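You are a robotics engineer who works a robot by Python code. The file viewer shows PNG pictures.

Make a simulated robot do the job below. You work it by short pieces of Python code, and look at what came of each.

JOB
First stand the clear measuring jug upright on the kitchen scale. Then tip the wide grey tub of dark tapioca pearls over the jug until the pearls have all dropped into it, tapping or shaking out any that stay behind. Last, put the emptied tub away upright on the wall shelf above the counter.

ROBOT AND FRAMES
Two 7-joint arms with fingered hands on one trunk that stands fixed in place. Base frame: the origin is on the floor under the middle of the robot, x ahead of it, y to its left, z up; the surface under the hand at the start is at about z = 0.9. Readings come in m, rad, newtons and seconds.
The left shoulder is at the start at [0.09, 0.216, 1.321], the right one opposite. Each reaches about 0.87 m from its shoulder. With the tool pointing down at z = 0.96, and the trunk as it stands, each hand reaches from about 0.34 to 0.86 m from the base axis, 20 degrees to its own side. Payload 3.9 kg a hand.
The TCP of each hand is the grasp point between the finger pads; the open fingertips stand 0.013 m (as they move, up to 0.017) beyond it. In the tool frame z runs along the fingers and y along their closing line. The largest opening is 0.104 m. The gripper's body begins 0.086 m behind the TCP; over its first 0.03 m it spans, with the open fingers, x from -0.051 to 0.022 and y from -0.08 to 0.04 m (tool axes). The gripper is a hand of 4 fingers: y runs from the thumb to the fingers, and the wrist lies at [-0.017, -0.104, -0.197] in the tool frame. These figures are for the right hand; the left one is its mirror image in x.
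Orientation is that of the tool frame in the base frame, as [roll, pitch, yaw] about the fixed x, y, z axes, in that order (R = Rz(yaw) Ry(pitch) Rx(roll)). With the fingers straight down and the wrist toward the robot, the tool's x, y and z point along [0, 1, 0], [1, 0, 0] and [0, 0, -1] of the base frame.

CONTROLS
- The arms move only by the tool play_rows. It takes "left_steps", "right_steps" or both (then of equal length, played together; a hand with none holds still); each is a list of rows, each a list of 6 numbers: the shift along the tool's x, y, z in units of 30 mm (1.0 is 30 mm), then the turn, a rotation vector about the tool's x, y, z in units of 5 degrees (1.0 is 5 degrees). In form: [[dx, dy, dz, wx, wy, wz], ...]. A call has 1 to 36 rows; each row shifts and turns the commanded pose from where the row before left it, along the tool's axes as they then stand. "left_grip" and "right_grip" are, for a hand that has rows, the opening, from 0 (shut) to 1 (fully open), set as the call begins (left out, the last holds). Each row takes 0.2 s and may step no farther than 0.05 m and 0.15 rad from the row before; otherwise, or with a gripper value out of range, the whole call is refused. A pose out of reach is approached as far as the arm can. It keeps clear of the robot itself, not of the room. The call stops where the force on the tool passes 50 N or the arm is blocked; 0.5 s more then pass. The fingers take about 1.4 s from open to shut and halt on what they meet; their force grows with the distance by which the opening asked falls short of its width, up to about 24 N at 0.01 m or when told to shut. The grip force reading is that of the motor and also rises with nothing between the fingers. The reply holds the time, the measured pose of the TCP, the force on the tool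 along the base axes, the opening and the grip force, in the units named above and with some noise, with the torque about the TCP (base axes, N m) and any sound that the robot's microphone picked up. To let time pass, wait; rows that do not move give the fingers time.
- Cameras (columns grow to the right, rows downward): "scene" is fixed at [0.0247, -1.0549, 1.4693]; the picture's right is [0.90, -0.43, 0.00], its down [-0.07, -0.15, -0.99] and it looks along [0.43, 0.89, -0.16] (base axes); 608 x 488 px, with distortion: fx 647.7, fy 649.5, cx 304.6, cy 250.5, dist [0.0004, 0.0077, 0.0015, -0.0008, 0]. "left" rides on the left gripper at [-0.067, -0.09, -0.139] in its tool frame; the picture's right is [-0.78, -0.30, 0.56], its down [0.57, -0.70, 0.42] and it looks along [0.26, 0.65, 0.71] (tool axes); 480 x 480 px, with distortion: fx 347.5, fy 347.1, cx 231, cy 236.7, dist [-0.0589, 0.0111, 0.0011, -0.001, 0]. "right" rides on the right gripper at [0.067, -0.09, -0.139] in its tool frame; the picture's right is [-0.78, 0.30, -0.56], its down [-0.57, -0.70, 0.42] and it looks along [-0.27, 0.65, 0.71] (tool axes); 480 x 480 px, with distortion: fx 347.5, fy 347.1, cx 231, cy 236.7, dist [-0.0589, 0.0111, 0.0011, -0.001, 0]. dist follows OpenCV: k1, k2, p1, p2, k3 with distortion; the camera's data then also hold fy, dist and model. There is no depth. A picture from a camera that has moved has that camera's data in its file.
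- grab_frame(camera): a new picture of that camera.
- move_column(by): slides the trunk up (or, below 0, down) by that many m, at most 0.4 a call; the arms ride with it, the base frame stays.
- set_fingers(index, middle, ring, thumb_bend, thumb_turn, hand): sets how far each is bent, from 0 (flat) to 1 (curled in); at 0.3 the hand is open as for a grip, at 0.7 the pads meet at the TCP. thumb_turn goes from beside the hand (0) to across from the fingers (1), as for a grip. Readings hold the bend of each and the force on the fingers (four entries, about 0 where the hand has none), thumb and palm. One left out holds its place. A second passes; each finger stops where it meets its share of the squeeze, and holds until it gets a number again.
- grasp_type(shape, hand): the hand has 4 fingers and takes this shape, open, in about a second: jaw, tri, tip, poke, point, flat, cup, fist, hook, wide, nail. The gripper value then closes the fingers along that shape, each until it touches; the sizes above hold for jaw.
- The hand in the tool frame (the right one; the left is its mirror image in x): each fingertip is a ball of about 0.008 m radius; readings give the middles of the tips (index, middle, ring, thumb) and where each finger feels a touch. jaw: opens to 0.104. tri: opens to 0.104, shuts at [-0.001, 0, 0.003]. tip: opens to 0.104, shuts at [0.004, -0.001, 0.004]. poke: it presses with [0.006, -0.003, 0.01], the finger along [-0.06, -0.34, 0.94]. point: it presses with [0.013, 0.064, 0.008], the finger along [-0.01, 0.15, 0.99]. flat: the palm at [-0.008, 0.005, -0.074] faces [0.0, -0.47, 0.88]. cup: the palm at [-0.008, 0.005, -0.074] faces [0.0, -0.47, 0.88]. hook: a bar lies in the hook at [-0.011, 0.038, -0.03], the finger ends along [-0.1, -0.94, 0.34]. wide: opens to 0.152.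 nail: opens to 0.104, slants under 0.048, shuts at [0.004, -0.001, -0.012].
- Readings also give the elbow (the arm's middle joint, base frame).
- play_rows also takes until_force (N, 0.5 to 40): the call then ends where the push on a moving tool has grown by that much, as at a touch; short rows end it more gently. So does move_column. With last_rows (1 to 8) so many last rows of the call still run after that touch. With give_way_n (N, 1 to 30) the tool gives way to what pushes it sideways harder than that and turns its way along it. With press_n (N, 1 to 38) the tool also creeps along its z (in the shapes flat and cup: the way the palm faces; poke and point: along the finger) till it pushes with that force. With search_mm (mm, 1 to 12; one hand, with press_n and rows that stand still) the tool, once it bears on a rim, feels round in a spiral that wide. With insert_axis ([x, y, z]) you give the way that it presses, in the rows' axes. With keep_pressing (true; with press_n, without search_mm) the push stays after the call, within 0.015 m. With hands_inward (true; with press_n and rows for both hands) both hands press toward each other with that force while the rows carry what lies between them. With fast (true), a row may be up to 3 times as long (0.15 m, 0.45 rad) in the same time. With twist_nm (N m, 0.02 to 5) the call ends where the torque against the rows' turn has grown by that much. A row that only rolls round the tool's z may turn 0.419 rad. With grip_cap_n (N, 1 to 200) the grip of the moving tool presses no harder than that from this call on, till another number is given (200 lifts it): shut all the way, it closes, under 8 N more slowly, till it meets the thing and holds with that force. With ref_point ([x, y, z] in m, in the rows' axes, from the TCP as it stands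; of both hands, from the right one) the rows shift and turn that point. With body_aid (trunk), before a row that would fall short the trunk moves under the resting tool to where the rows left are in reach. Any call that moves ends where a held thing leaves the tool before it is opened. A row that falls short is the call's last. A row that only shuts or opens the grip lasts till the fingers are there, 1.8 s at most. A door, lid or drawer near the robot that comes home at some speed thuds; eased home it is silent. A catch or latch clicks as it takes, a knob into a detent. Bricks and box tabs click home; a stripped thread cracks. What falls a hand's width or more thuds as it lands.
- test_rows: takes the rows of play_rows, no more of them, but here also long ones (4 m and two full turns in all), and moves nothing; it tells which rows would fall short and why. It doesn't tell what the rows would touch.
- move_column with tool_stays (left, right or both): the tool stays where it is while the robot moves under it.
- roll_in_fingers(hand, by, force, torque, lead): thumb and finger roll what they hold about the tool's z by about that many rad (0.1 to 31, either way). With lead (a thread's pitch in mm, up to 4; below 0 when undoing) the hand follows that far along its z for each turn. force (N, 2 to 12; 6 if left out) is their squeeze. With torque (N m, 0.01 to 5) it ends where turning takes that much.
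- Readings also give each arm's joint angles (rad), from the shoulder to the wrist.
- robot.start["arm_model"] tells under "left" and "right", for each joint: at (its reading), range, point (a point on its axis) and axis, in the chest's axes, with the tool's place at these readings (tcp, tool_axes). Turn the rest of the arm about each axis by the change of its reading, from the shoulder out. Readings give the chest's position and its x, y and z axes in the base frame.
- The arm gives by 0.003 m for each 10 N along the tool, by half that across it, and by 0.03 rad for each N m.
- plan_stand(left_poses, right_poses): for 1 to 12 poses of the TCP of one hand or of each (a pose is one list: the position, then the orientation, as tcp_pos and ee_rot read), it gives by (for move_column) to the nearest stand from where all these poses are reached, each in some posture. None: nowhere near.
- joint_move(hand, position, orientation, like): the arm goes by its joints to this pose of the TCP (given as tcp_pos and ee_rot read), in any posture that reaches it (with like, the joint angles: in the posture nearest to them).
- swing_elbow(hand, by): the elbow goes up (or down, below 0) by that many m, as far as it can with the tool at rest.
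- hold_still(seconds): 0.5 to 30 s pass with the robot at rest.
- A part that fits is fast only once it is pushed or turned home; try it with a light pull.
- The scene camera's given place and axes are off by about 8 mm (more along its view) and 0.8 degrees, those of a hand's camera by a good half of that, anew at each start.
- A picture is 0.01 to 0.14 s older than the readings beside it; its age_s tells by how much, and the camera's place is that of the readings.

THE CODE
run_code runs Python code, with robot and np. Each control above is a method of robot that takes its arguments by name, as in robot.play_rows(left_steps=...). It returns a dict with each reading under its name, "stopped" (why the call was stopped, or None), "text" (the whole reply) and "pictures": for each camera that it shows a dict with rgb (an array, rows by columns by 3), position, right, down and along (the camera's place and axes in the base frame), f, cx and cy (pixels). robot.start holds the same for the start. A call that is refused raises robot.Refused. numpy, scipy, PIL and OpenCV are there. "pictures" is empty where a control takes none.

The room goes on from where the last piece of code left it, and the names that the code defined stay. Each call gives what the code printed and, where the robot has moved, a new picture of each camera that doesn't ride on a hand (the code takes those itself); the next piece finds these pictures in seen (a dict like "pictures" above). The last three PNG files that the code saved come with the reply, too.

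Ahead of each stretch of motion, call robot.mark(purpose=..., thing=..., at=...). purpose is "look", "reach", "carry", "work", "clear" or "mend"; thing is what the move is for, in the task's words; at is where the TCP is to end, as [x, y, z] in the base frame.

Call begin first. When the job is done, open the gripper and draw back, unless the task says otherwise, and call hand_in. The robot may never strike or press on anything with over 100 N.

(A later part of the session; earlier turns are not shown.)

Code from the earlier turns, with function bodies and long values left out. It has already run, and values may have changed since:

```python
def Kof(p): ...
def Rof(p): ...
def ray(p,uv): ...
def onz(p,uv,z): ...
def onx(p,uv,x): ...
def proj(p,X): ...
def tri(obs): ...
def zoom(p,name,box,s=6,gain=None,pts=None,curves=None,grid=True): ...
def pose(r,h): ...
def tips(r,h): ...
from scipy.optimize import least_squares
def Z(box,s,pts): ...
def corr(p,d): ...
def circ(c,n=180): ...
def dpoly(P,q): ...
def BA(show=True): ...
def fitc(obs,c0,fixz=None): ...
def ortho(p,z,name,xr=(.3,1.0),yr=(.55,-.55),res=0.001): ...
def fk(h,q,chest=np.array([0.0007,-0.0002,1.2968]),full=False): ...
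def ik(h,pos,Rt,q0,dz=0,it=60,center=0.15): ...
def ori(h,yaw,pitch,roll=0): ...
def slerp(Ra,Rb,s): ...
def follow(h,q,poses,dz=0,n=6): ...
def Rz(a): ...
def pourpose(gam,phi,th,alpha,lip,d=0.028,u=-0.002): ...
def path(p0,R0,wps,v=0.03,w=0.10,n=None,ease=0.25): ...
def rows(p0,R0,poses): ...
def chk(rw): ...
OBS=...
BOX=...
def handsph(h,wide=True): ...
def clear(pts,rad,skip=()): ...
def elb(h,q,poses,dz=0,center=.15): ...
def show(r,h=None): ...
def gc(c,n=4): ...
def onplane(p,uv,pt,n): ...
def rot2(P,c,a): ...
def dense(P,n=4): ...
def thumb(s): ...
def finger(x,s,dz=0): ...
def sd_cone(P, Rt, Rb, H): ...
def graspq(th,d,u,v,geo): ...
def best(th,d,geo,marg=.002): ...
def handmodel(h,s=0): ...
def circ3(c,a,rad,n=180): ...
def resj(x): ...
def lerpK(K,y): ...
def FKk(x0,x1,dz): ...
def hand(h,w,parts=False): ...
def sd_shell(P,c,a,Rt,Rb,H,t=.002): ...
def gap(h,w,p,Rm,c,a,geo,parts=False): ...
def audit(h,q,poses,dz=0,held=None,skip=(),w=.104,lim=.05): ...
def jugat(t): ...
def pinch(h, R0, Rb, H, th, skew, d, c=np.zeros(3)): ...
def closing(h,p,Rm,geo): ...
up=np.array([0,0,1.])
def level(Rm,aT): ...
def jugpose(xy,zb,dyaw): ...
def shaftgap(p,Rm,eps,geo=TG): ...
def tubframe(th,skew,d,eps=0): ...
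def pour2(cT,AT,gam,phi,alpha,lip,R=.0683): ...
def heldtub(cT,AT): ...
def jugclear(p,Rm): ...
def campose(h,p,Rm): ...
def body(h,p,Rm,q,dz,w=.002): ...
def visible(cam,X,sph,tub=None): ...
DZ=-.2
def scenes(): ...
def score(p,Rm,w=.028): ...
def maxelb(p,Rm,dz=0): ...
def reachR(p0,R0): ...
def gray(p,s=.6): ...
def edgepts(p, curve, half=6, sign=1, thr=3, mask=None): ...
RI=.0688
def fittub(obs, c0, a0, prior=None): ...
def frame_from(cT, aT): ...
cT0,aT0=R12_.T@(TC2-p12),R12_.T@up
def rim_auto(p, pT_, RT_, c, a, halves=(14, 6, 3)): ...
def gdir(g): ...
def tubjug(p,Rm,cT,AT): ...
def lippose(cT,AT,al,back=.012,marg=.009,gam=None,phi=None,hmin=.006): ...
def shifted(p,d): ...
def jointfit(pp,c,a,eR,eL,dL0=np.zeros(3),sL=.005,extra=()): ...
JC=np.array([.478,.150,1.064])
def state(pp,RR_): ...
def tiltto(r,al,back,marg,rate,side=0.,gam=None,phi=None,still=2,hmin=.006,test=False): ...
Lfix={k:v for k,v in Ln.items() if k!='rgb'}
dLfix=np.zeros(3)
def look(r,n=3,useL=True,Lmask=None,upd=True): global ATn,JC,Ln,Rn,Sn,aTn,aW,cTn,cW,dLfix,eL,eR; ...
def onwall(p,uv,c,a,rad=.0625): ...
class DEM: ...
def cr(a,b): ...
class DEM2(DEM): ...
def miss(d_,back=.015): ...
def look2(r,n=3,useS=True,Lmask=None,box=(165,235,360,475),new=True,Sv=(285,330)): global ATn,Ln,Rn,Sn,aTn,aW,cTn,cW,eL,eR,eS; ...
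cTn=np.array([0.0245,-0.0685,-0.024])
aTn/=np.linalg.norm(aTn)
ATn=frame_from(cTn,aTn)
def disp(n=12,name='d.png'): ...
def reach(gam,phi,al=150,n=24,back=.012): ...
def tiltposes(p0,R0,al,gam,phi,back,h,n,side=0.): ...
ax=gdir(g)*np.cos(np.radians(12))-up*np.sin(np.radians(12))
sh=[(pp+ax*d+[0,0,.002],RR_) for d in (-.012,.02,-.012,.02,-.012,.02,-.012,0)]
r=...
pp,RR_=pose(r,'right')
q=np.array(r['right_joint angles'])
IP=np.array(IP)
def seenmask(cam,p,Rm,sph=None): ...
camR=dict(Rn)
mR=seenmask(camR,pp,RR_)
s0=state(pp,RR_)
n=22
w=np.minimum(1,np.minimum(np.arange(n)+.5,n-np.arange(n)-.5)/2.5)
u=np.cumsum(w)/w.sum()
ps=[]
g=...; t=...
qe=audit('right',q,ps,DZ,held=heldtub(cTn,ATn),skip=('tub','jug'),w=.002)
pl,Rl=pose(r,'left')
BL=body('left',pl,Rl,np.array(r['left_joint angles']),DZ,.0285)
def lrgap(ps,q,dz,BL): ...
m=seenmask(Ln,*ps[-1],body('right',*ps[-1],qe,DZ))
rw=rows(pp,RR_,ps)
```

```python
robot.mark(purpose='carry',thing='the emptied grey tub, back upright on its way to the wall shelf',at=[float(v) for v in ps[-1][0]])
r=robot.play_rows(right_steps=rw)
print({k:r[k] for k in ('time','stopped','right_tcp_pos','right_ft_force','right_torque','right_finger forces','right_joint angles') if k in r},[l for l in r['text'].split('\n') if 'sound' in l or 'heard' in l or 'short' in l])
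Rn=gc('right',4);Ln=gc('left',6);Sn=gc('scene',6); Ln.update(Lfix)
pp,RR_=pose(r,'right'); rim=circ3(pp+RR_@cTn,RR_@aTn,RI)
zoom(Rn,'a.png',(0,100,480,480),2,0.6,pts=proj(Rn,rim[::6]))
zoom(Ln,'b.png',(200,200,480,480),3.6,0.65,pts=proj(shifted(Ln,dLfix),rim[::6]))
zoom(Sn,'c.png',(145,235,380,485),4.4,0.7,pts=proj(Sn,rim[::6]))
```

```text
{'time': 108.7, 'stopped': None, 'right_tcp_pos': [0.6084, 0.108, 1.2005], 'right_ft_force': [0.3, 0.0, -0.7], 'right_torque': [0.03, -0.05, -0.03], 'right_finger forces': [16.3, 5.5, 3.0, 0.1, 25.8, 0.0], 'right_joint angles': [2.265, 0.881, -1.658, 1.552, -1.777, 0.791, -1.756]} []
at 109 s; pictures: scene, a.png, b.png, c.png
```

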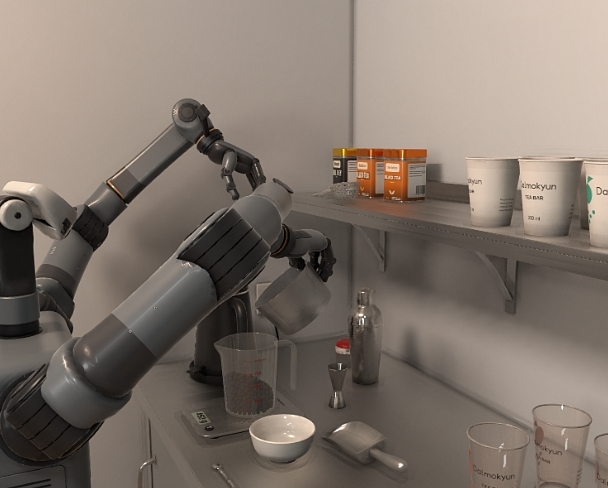

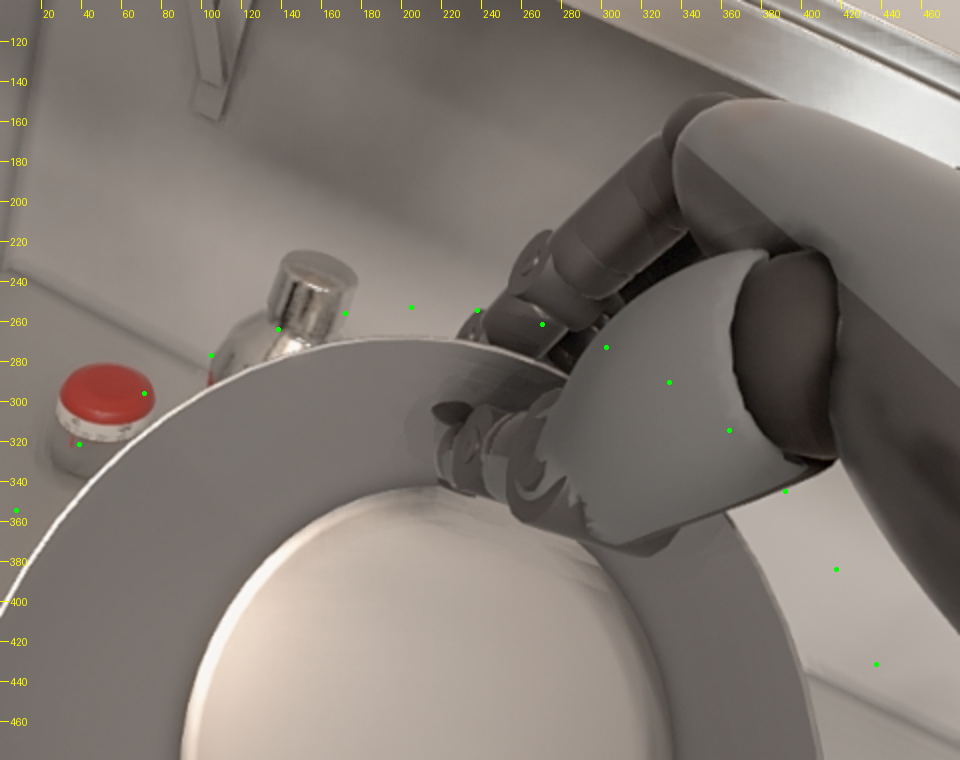

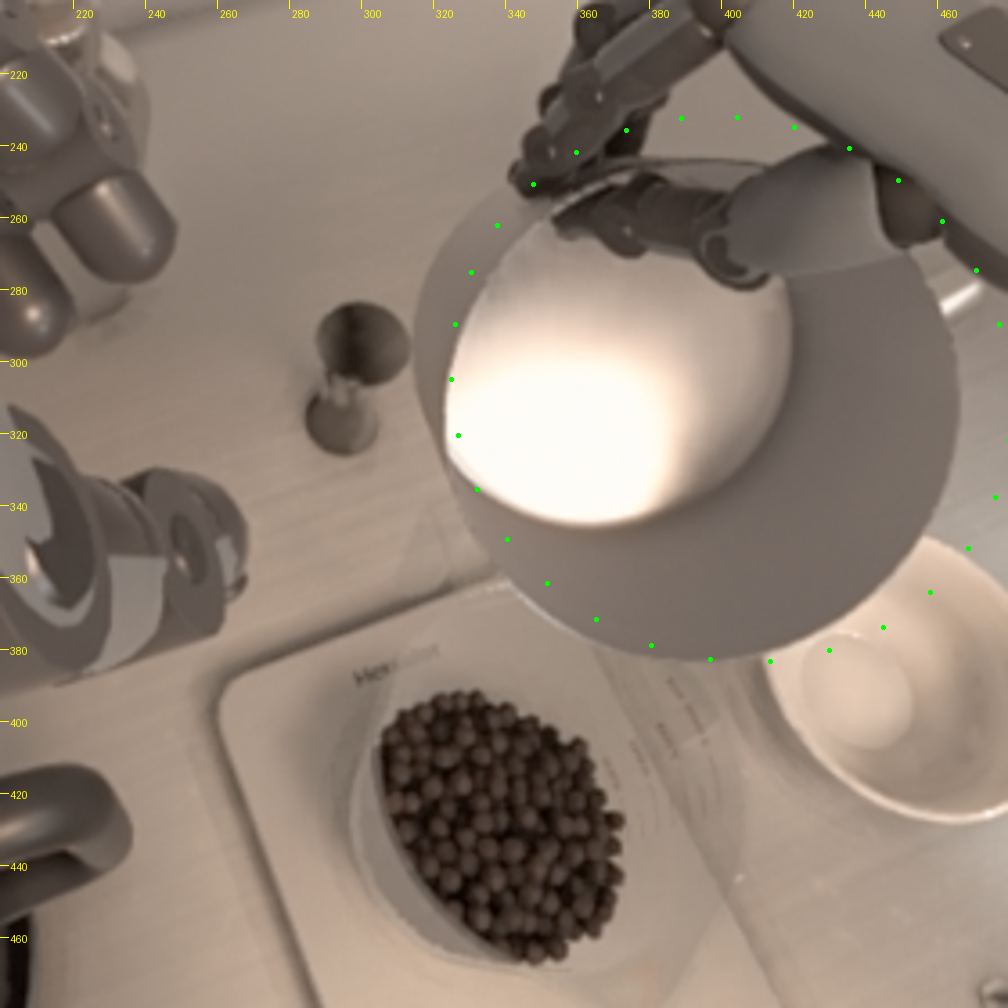

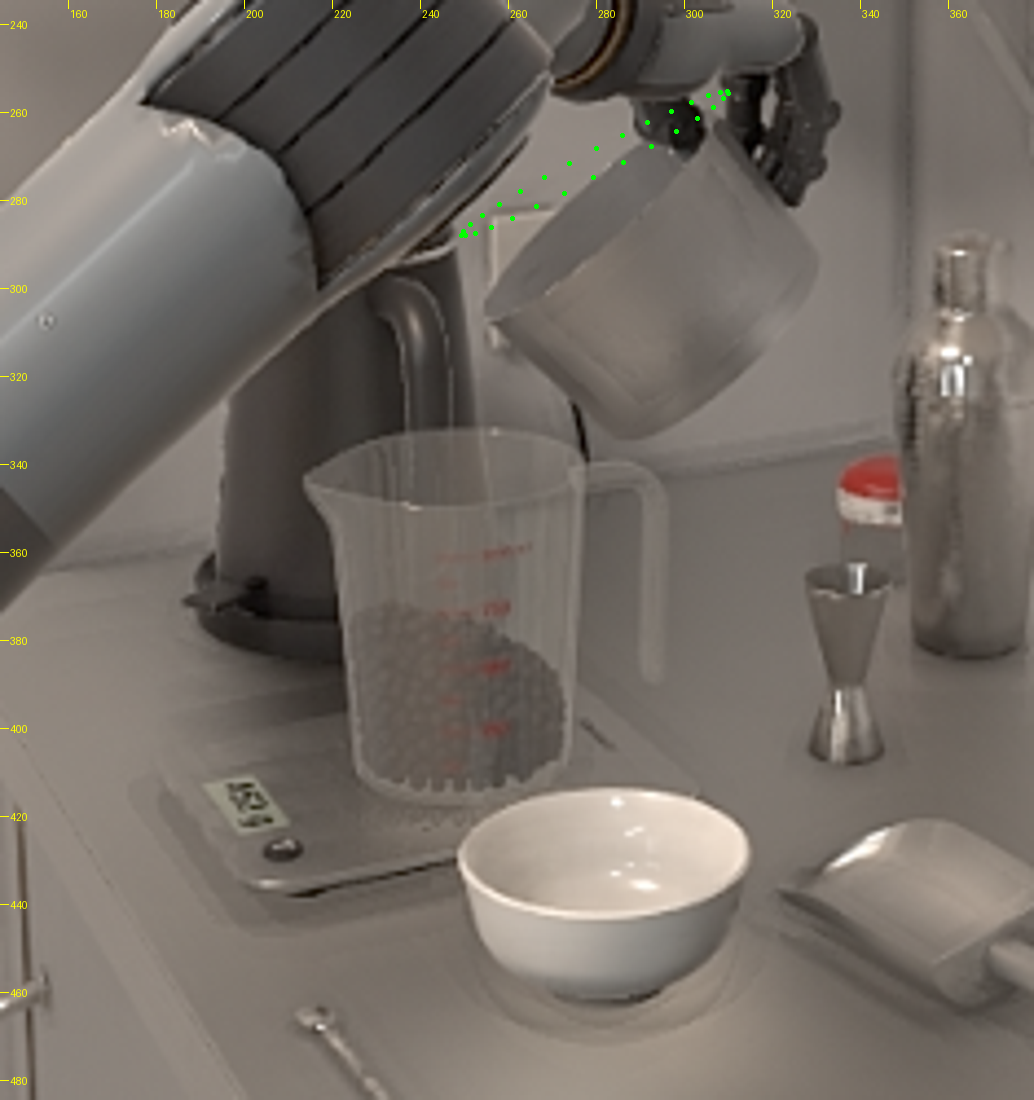

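```python
cam=campose('right',pp,RR_); Rn.update({k:cam[k] for k in ('position','right','down','along')})
eR0=np.array([[3,404],[40,354],[80,310],[120,285],[160,271],[200,268],[230,270],[260,278],[280,287],[365,357],[385,392],[400,432],[410,477]],float)
eL0=np.array([[385,244],[405,244.5],[455,276],[466,312],[456,349],[425,377],[396,383],[365,377],[342,361],[324,325],[329,289],[352,256]],float)
eS0=np.array([[254.5,304],[262,294],[275,279],[270,301],[290,285],[303,267]],float)
c1,a1,d1,f1=jointfit(pp,pp+RR_@cT0,RR_@aT0,eR0,eL0,dLfix,.002)
print(c1,a1,d1,np.abs(f1).mean())
cW,aW,f,eR=rim_auto(Rn,pp,RR_,c1,a1,halves=(5,3))
cW,aW,d1,f1=jointfit(pp,c1,a1,eR,eL0,dLfix,.002)
print(cW,aW,d1,np.abs(f1).mean(),'tilt',np.degrees(np.arccos(aW[2])))
cTn,aTn=RR_.T@(cW-pp),RR_.T@aW; ATn=frame_from(cTn,aTn); print(cTn,aTn,'depth',cTn@aTn)
rim=circ3(cW,aW,RI); bot=circ3(cW-.0845*aW,aW,.058)
zoom(Rn,'a.png',(0,100,480,480),2,0.6,pts=proj(Rn,rim[::4]))
zoom(Ln,'b.png',(200,200,480,480),3.6,0.65,pts=proj(shifted(Ln,d1),rim[::6]))
zoom(Sn,'c.png',(230,235,360,365),7,0.7,pts=proj(Sn,np.vstack([rim[::6],bot[::6]])))
```

```text
[0.5334 0.1055 1.1903] [-0.5619  0.2401  0.7916] [ 0.0009 -0.004   0.0007] 0.5841725231343945
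[0.5332 0.1051 1.1903] [-0.5571  0.2301  0.7979] [ 0.0005 -0.0043  0.0006] 0.26230118019666676 tilt 37.06840178117808
[ 0.0128 -0.0713 -0.0231] [ 0.5757 -0.0984 -0.8117] depth 0.0331026585668172
at 109 s; pictures: a.png, b.png, c.png
```

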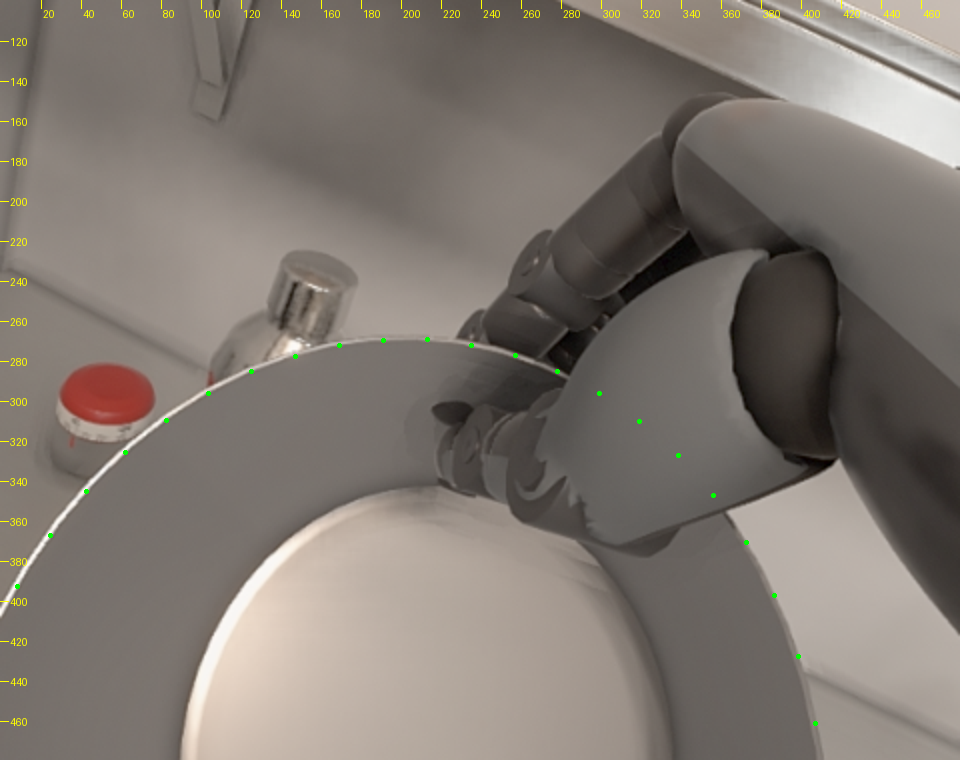

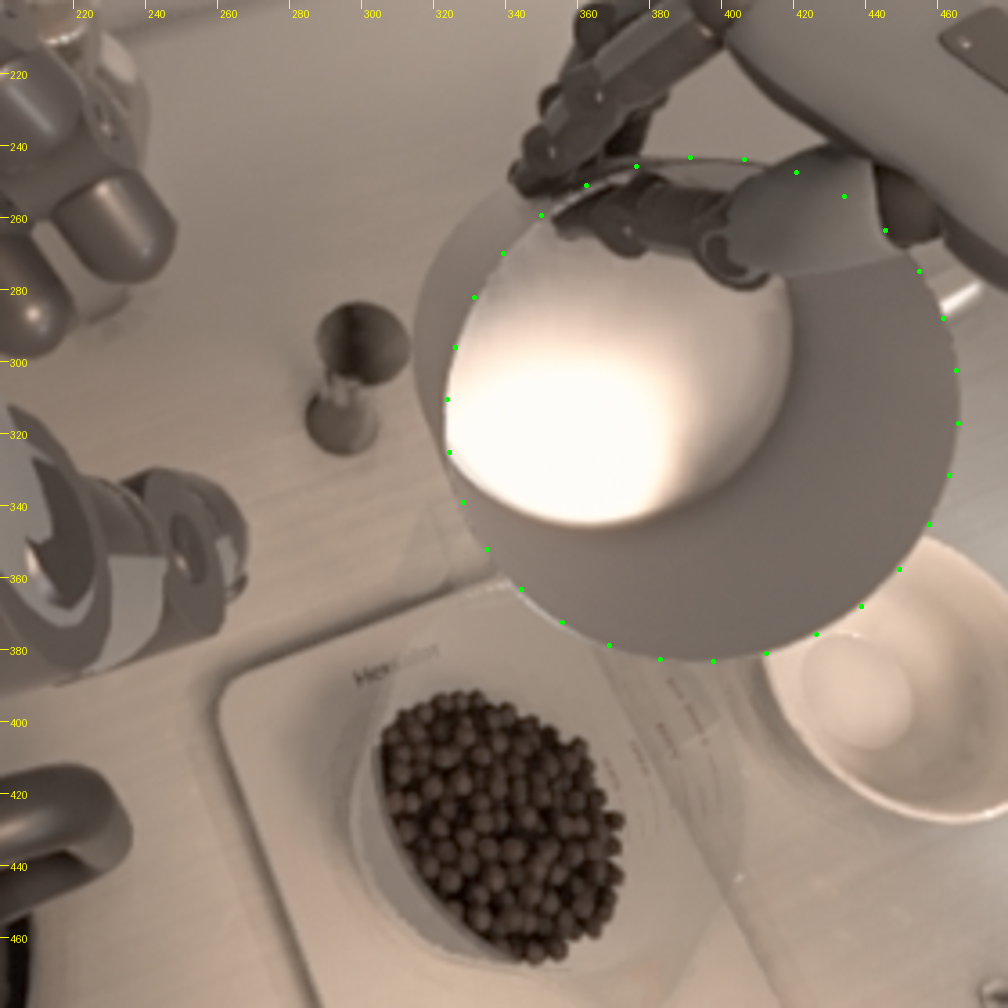

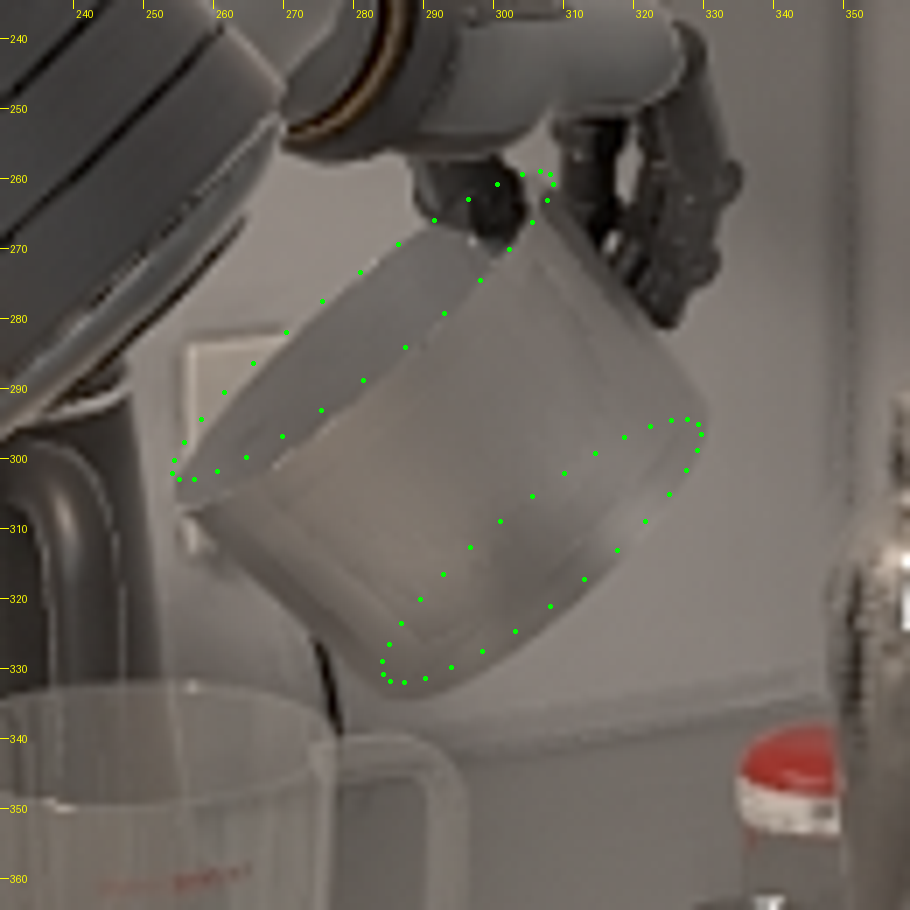

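```python
def fit3(pp,c,a,eR,eL,Lc,eS,extra=()):
    a0=a/np.linalg.norm(a); e1=np.cross(a0,[.3,.5,.1]); e1/=np.linalg.norm(e1); e2=np.cross(a0,e1)
    def un(x):
        a=a0+x[3]*e1+x[4]*e2; return x[:3],a/np.linalg.norm(a),x[5:8]
    def res(x):
        c,a,d=un(x); rim=circ3(c,a,RI); v=c-pp
        rr=list(dpoly(proj(Rn,rim),eR)/2.5)+[(np.linalg.norm(v-a*(v@a))-.0682)/.0015,(v@a-.031)/.008]+list(d/.003)
        if len(eL): rr+=list(dpoly(proj(shifted(Lc,d),rim),eL)/1.)
        if len(eS): rr+=list(dpoly(proj(Sn,circ3(c,a,.0695)),eS)/.6)
        return np.array(rr)
    s=least_squares(res,np.r_[c,0,0,0,0,0],x_scale=.01,loss='soft_l1'); return (*un(s.x),s.fun)
eS0=np.array([[254.6,305],[256.5,307],[259.5,295],[270,283.3],[281,274],[266,303],[276,296.3],[290,285.5],[302,272],[307.5,262]],float)
cW,aW,d1,f1=fit3(pp,cW,aW,eR,eL0,shifted(Ln,dLfix),eS0)
print(cW,aW,d1,np.abs(f1).mean(),f1[-10:],'tilt',np.degrees(np.arccos(aW[2])))
cTn,aTn=RR_.T@(cW-pp),RR_.T@aW; ATn=frame_from(cTn,aTn); print(cTn,aTn,'depth',cTn@aTn)
rim=circ3(cW,aW,RI); bot=circ3(cW-.0845*aW,aW,.058)
zoom(Sn,'c.png',(230,235,360,365),7,0.7,pts=proj(Sn,np.vstack([rim[::6],bot[::6]])))
print(OBS.keys() if hasattr(OBS,'keys') else OBS); print(BOX)
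RL=level(RR_,aTn); z=RL[:,2]; print('level hand yaw',np.degrees(np.arctan2(z[1],z[0])),'pitch',np.degrees(np.arcsin(-z[2])),'c-p',RL@cTn)
q=np.array(r['right_joint angles'])
for yaw in (0,10,20,30,40):
    Rm=Rz(yaw-np.degrees(np.arctan2(z[1],z[0])))@RL
    for dz in (0,.05,.1,.15,.18):
        out=[]
        for c in ([.795,-.03,1.4135],[.795,-.03,1.48],[.58,.02,1.47]):
            p=np.array(c)-Rm@cTn; qq,e,m,P=ik('right',p,Rm,q,dz,it=120,center=.03); out.append((round(float(e),3),round(float(m),2)))
        print(yaw,dz,out)
```

```text
[0.5321 0.1038 1.1889] [-0.6044  0.2007  0.771 ] [ 0.0015 -0.0044 -0.0016] 0.34123337951705807 [ 0.5319  2.0958 -1.2957 -1.6698 -2.5135  0.6837  0.3491  1.4219  0.6185
 -0.1116] tilt 39.55440973503798
[ 0.0115 -0.0729 -0.0228] [ 0.5524 -0.1552 -0.819 ] depth 0.0362898311081851
dict_keys(['shaker', 'jigger', 'kettle', 'kettleh', 'bowl', 'scoop1', 'scoop2', 'scooph', 'scooph2', 'cup1', 'cup2', 'cup3', 'tub', 'jug', 'jugh', 'jugh2', 'spout'])
{'shelf': ([0.697, -1, 1.297], [0.96, 0.56, 1.329]), 'counter': ([0.3, -1, 0], [1, 0.56, 0.9]), 'scale': ([0.343, 0.06, 0.9], [0.568, 0.228, 0.917]), 'wall': ([0.951, -1, 0], [2, 1, 3]), 'side': ([0, 0.545, 0], [1, 1, 3]), 'tin': ([0.83, 0.125, 1.329], [0.93, 0.42, 1.45]), 'sieve': ([0.73, 0.2, 1.329], [0.82, 0.45, 1.37]), 'pcups': ([0.714, -0.6, 1.329], [0.93, -0.193, 1.44])}
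level hand yaw 106.16643114970518 pitch 54.98660656666401 c-p [-0.0678 -0.007   0.0363]
0 0 [(0.128, 0.01), (0.206, 0.01), (0.0, 0.09)]
0 0.05 [(0.077, 0.01), (0.15, 0.01), (0.0, 0.15)]
0 0.1 [(0.036, 0.01), (0.093, 0.01), (0.0, 0.2)]
0 0.15 [(0.001, 0.05), (0.049, 0.01), (0.0, 0.26)]
0 0.18 [(0.0, 0.09), (0.028, 0.01), (0.0, 0.29)]
10 0 [(0.091, 0.01), (0.174, 0.01), (0.0, 0.17)]
10 0.05 [(0.037, 0.01), (0.114, 0.01), (0.0, 0.23)]
10 0.1 [(0.0, 0.13), (0.054, 0.01), (0.0, 0.28)]
10 0.15 [(0.0, 0.33), (0.02, 0.01), (0.0, 0.33)]
10 0.18 [(0.0, 0.38), (0.0, 0.21), (0.0, 0.36)]
20 0 [(0.02, 0.13), (0.099, 0.01), (0.0, 0.26)]
20 0.05 [(0.026, 0.01), (0.05, 0.01), (0.0, 0.31)]
20 0.1 [(0.0, 0.32), (0.118, 0.01), (0.0, 0.36)]
20 0.15 [(0.0, 0.45), (0.0, 0.25), (0.0, 0.41)]
20 0.18 [(0.0, 0.49), (0.0, 0.37), (0.0, 0.44)]
30 0 [(0.023, 0.13), (0.111, 0.01), (0.0, 0.35)]
30 0.05 [(0.0, 0.09), (0.196, 0.01), (0.0, 0.4)]
30 0.1 [(0.0, 0.38), (0.008, 0.16), (0.0, 0.46)]
30 0.15 [(0.0, 0.49), (0.0, 0.32), (0.0, 0.51)]
30 0.18 [(0.0, 0.53), (0.0, 0.42), (0.0, 0.53)]
40 0 [(0.059, 0.08), (0.19, 0.01), (0.0, 0.45)]
40 0.05 [(0.0, 0.03), (0.099, 0.01), (0.0, 0.5)]
40 0.1 [(0.0, 0.37), (0.011, 0.22), (0.0, 0.56)]
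40 0.15 [(0.0, 0.48), (0.0, 0.3), (0.0, 0.61)]
40 0.18 [(0.0, 0.52), (0.0, 0.41), (0.0, 0.64)]
at 109 s; pictures: c.png
```

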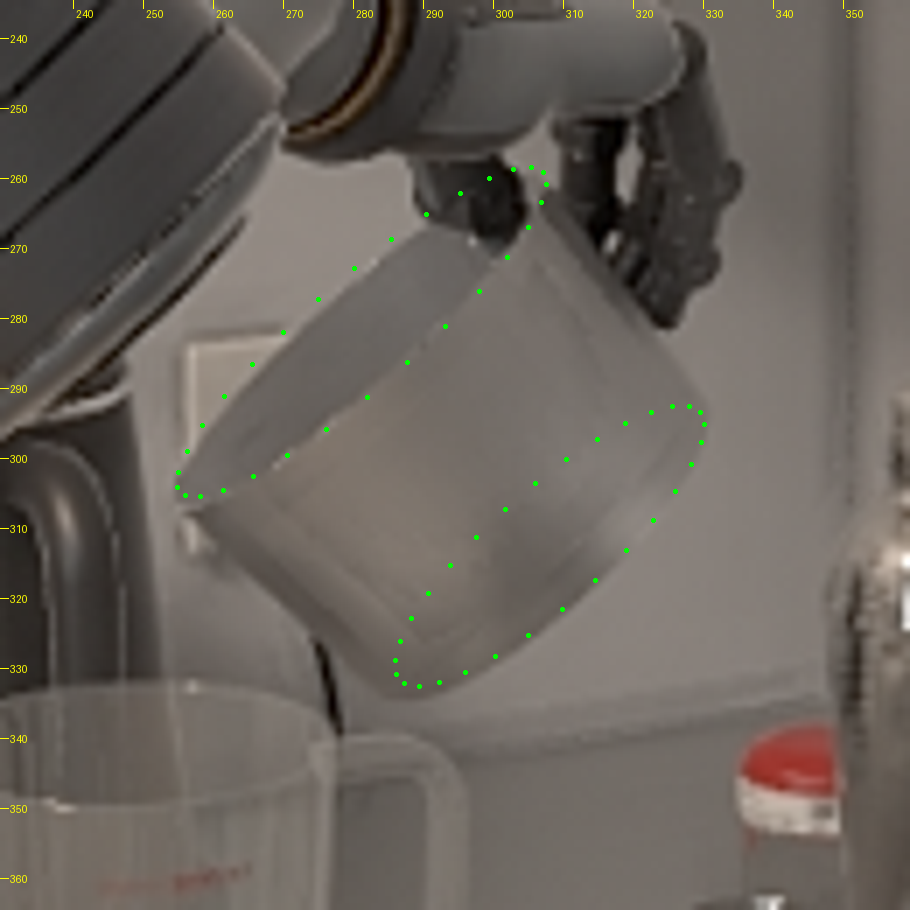

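```python
def yawof(Rm): return np.degrees(np.arctan2(Rm[1,2],Rm[0,2]))
R1=Rz(25-yawof(RL))@RL; c1=np.array([.572,.0,1.17]); p1=c1-R1@cTn
# carry the tub's middle along a straight line while the hand swings round it
tp=path(cW,RR_,[(c1,R1)],v=.03,w=.11)
ps=[(c-Rm@cTn,Rm) for c,Rm in tp]
print('gap',[round(tubjug(p,R,cTn,ATn),3) for p,R in ps]); print('tilt',[int(np.degrees(np.arccos(min(1,(R@aTn)[2])))) for p,R in ps])
qe=audit('right',q,ps,DZ,held=heldtub(cTn,ATn),skip=('tub',),w=.002,lim=.08); print(qe)
print('left-right',lrgap(ps,q,DZ,body('left',pl,Rl,np.array(r['left_joint angles']),DZ,.104)))
rw=rows(pp,RR_,ps); print(chk(rw),robot.test_rows(right_steps=rw,left_steps=[[0]*6]*len(rw))['text'])
for d in (.1,.15,.2,.25,.3,.35):
    audit('right',qe,[(p1+[0,0,d],R1)],DZ+d,held=heldtub(cTn,ATn),skip=('tub',),w=.002,lim=.09)
    audit('left',np.array(r['left_joint angles']),[(pl+[0,0,d],Rl)],DZ+d,skip=('tub',),lim=.09)
```

```text
gap [0.023, 0.023, 0.023, 0.024, 0.025, np.float64(0.026), np.float64(0.028), np.float64(0.03), np.float64(0.032), np.float64(0.034), np.float64(0.037), np.float64(0.04), np.float64(0.043), np.float64(0.046), np.float64(0.049), np.float64(0.052), np.float64(0.054), np.float64(0.055), np.float64(0.056)]
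tilt [39, 38, 37, 35, 33, 30, 27, 25, 22, 19, 16, 13, 10, 7, 5, 2, 1, 0, 0]
ik err 0.000 margin 0.37 {('held', 'jug'): (0.022, 1), ('held', 'jugh'): (0.03, 5), ('held', 'jugh2'): (0.026, 4)}
[ 2.2072  0.9484 -1.6613  1.575  -1.6142  1.6358 -0.5683]
left-right [0.147, 0.148, 0.15, 0.154, 0.159, 0.165, 0.172, 0.179, 0.184, 0.189, 0.194, 0.201, 0.209, 0.217, 0.226, 0.233, 0.235, 0.236, 0.236]
(19, np.float64(0.0152), np.float64(0.109)) every row is in reach
left fingertips at the last pose, as now bent (base frame): [[0.547, 0.261, 1.349], [0.546, 0.278, 1.339], [0.546, 0.297, 1.332], [0.502, 0.27, 1.35]]
right fingertips at the last pose, as now bent (base frame): [[0.599, -0.068, 1.133], [0.584, -0.071, 1.123], [0.566, -0.071, 1.115], [0.589, -0.057, 1.131]]
ik err 0.000 margin 0.38 {('held', 'shelf'): (0.062, 0)}
ik err 0.000 margin 0.29 {('arm', 'side'): (0.037, 0)}
ik err 0.000 margin 0.38 {('held', 'shelf'): (0.056, 0)}
ik err 0.000 margin 0.29 {('arm', 'side'): (0.037, 0)}
ik err 0.000 margin 0.38 {('hand', 'shelf'): (0.089, 0), ('held', 'shelf'): (0.058, 0)}
ik err 0.000 margin 0.29 {('arm', 'side'): (0.037, 0)}
ik err 0.000 margin 0.38 {('held', 'shelf'): (0.061, 0)}
ik err 0.000 margin 0.29 {('arm', 'side'): (0.037, 0)}
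ik err 0.000 margin 0.38 {('held', 'shelf'): (0.084, 0)}
ik err 0.000 margin 0.29 {('arm', 'side'): (0.037, 0)}
ik err 0.000 margin 0.38 {}
ik err 0.000 margin 0.29 {('arm', 'side'): (0.037, 0)}
at 109 s; pictures: scene
```

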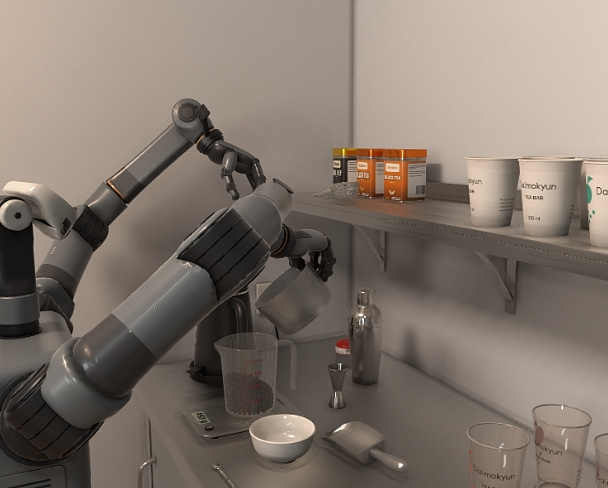

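```python
c1=np.array([.572,.0,1.19]); p1=c1-R1@cTn
ps=[(c-Rm@cTn,Rm) for c,Rm in path(cW,RR_,[(c1,R1)],v=.03,w=.11)]
rw=rows(pp,RR_,ps); t=robot.test_rows(right_steps=rw)['text'].split('\n')[0]; print(t)
assert 'every row' in t
robot.mark(purpose='carry',thing='the emptied grey tub to the wall shelf',at=[float(v) for v in p1])
r=robot.play_rows(right_steps=rw)
def brief(r): print({k:r[k] for k in ('time','stopped','right_tcp_pos','right_ft_force','right_mean force','right_finger forces','right_width','right_joint angles','right_elbow','left_elbow','chest position') if k in r},[l for l in r['text'].split('\n') if 'sound' in l or 'heard' in l or 'short' in l])
brief(r)
Rn=gc('right',3);Sn=gc('scene',4); Ln=gc('left',3)
pp,RR_=pose(r,'right'); rim=circ3(pp+RR_@cTn,RR_@aTn,RI); bot=circ3(pp+RR_@(cTn-.0845*aTn),RR_@aTn,.058)
zoom(Rn,'a.png',(0,0,480,480),2,0.6,pts=proj(Rn,rim[::4]))
zoom(Ln,'b.png',(0,0,480,480),2,0.65,pts=proj(Ln,rim[::6]))
zoom(Sn,'c.png',(240,200,420,380),5.5,0.7,pts=proj(Sn,np.vstack([rim[::6],bot[::6]])))
```

```text
every row is in reach
{'time': 112.8, 'stopped': None, 'right_tcp_pos': [0.5892, -0.0654, 1.1523], 'right_ft_force': [0.1, 0.2, -0.9], 'right_finger forces': [16.3, 5.7, 3.7, 0.0, 25.8, 0.0], 'right_width': 0.0, 'right_joint angles': [2.32, 0.934, -1.787, 1.546, -1.525, 1.58, -0.6], 'right_elbow': [0.2727, -0.3013, 1.3389], 'left_elbow': [0.2018, 0.4389, 1.2744], 'chest position': [0.0008, -0.0006, 1.1023]} []
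at 113 s; pictures: scene, a.png, b.png, c.png
```

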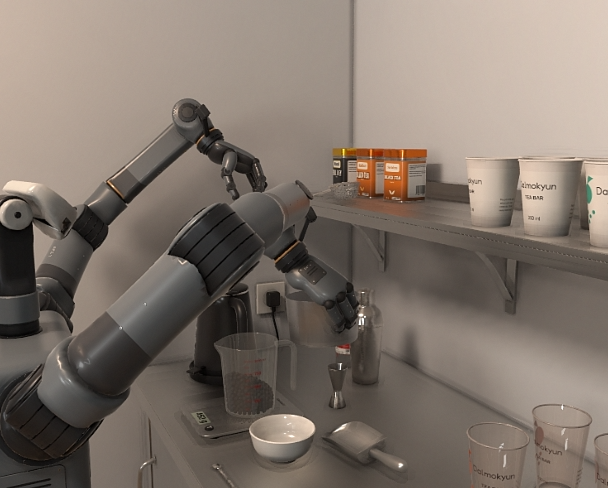

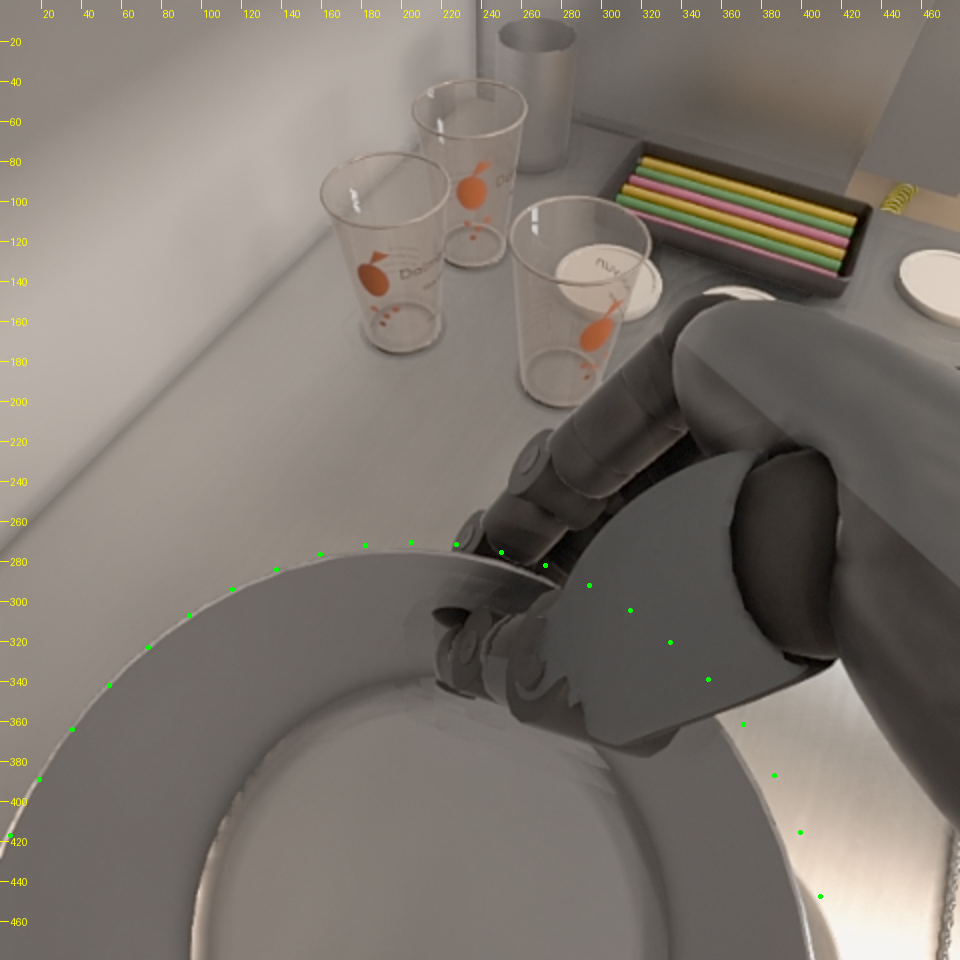

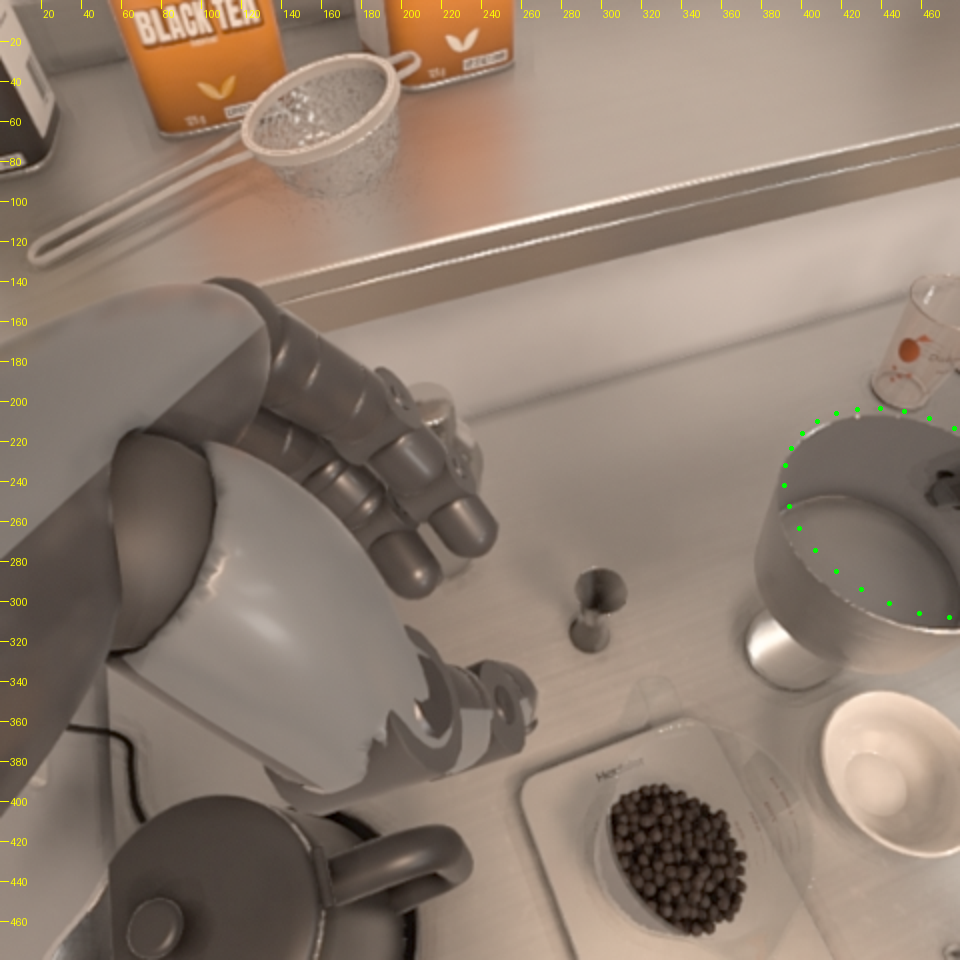

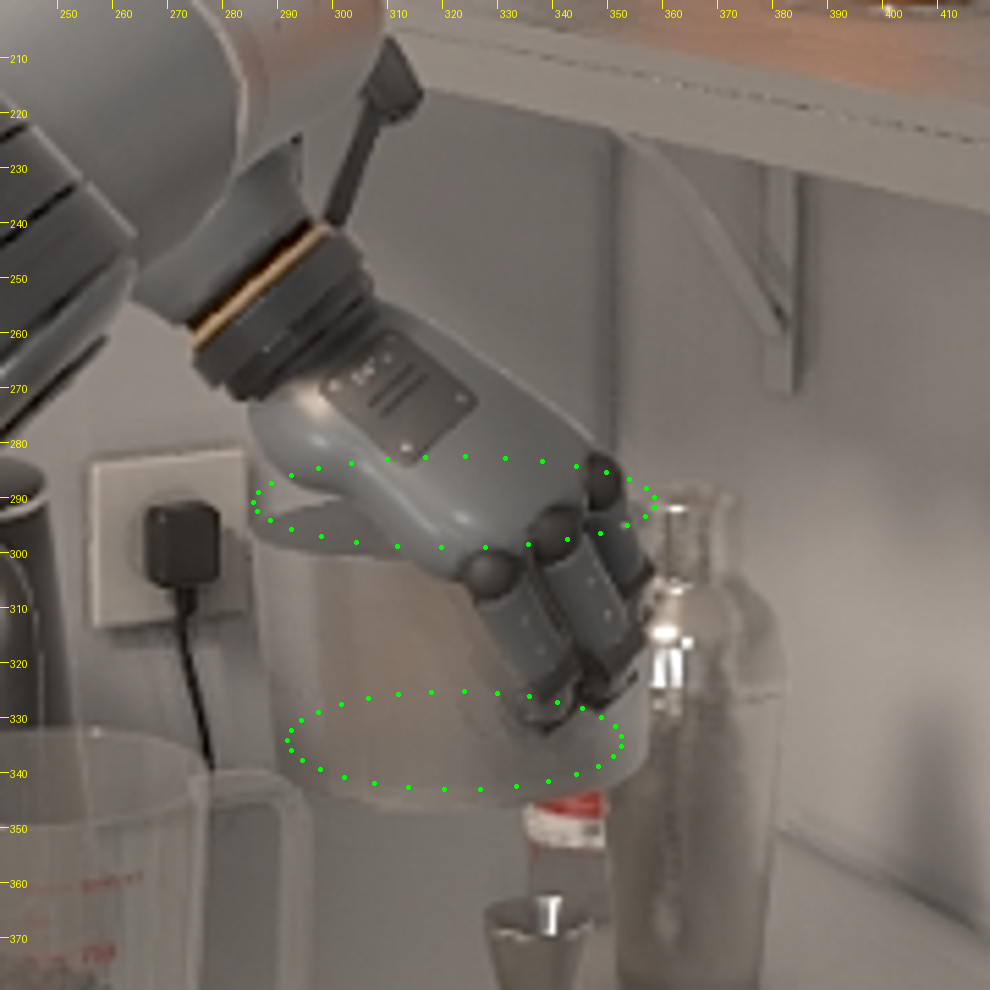

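```python
Llow=Ln; Slow=Sn
robot.mark(purpose='carry',thing='the emptied grey tub up to the height of the wall shelf',at=[float(v) for v in pp+[0,0,.35]])
r=robot.move_column(by=.35); brief(r); DZ=r['chest position'][2]-1.2968; print(DZ)
Rn=gc('right',4);Sn=gc('scene',6); Ln=gc('left',4)
pp,RR_=pose(r,'right'); rim=circ3(pp+RR_@cTn,RR_@aTn,RI); bot=circ3(pp+RR_@(cTn-.0845*aTn),RR_@aTn,.058)
zoom(Rn,'a.png',(0,0,480,480),2,0.6,pts=proj(Rn,rim[::4]))
zoom(Ln,'b.png',(0,0,480,480),2,0.65,pts=proj(Ln,rim[::6]))
zoom(Sn,'c.png',(240,40,420,220),5.5,0.7,pts=proj(Sn,np.vstack([rim[::6],bot[::6]])))
```

```text
{'time': 117.8, 'stopped': None, 'right_tcp_pos': [0.5907, -0.0657, 1.5018], 'right_ft_force': [-0.7, 0.0, -1.0], 'right_finger forces': [15.6, 5.7, 3.4, 0.0, 24.7, 0.0], 'right_width': 0.0, 'right_joint angles': [2.328, 0.937, -1.791, 1.545, -1.52, 1.576, -0.602], 'right_elbow': [0.2711, -0.3048, 1.6843], 'left_elbow': [0.2013, 0.4377, 1.6212], 'chest position': [0.0009, 0.001, 1.4487]} []
0.15190000000000015
at 118 s; pictures: scene, a.png, b.png, c.png
```

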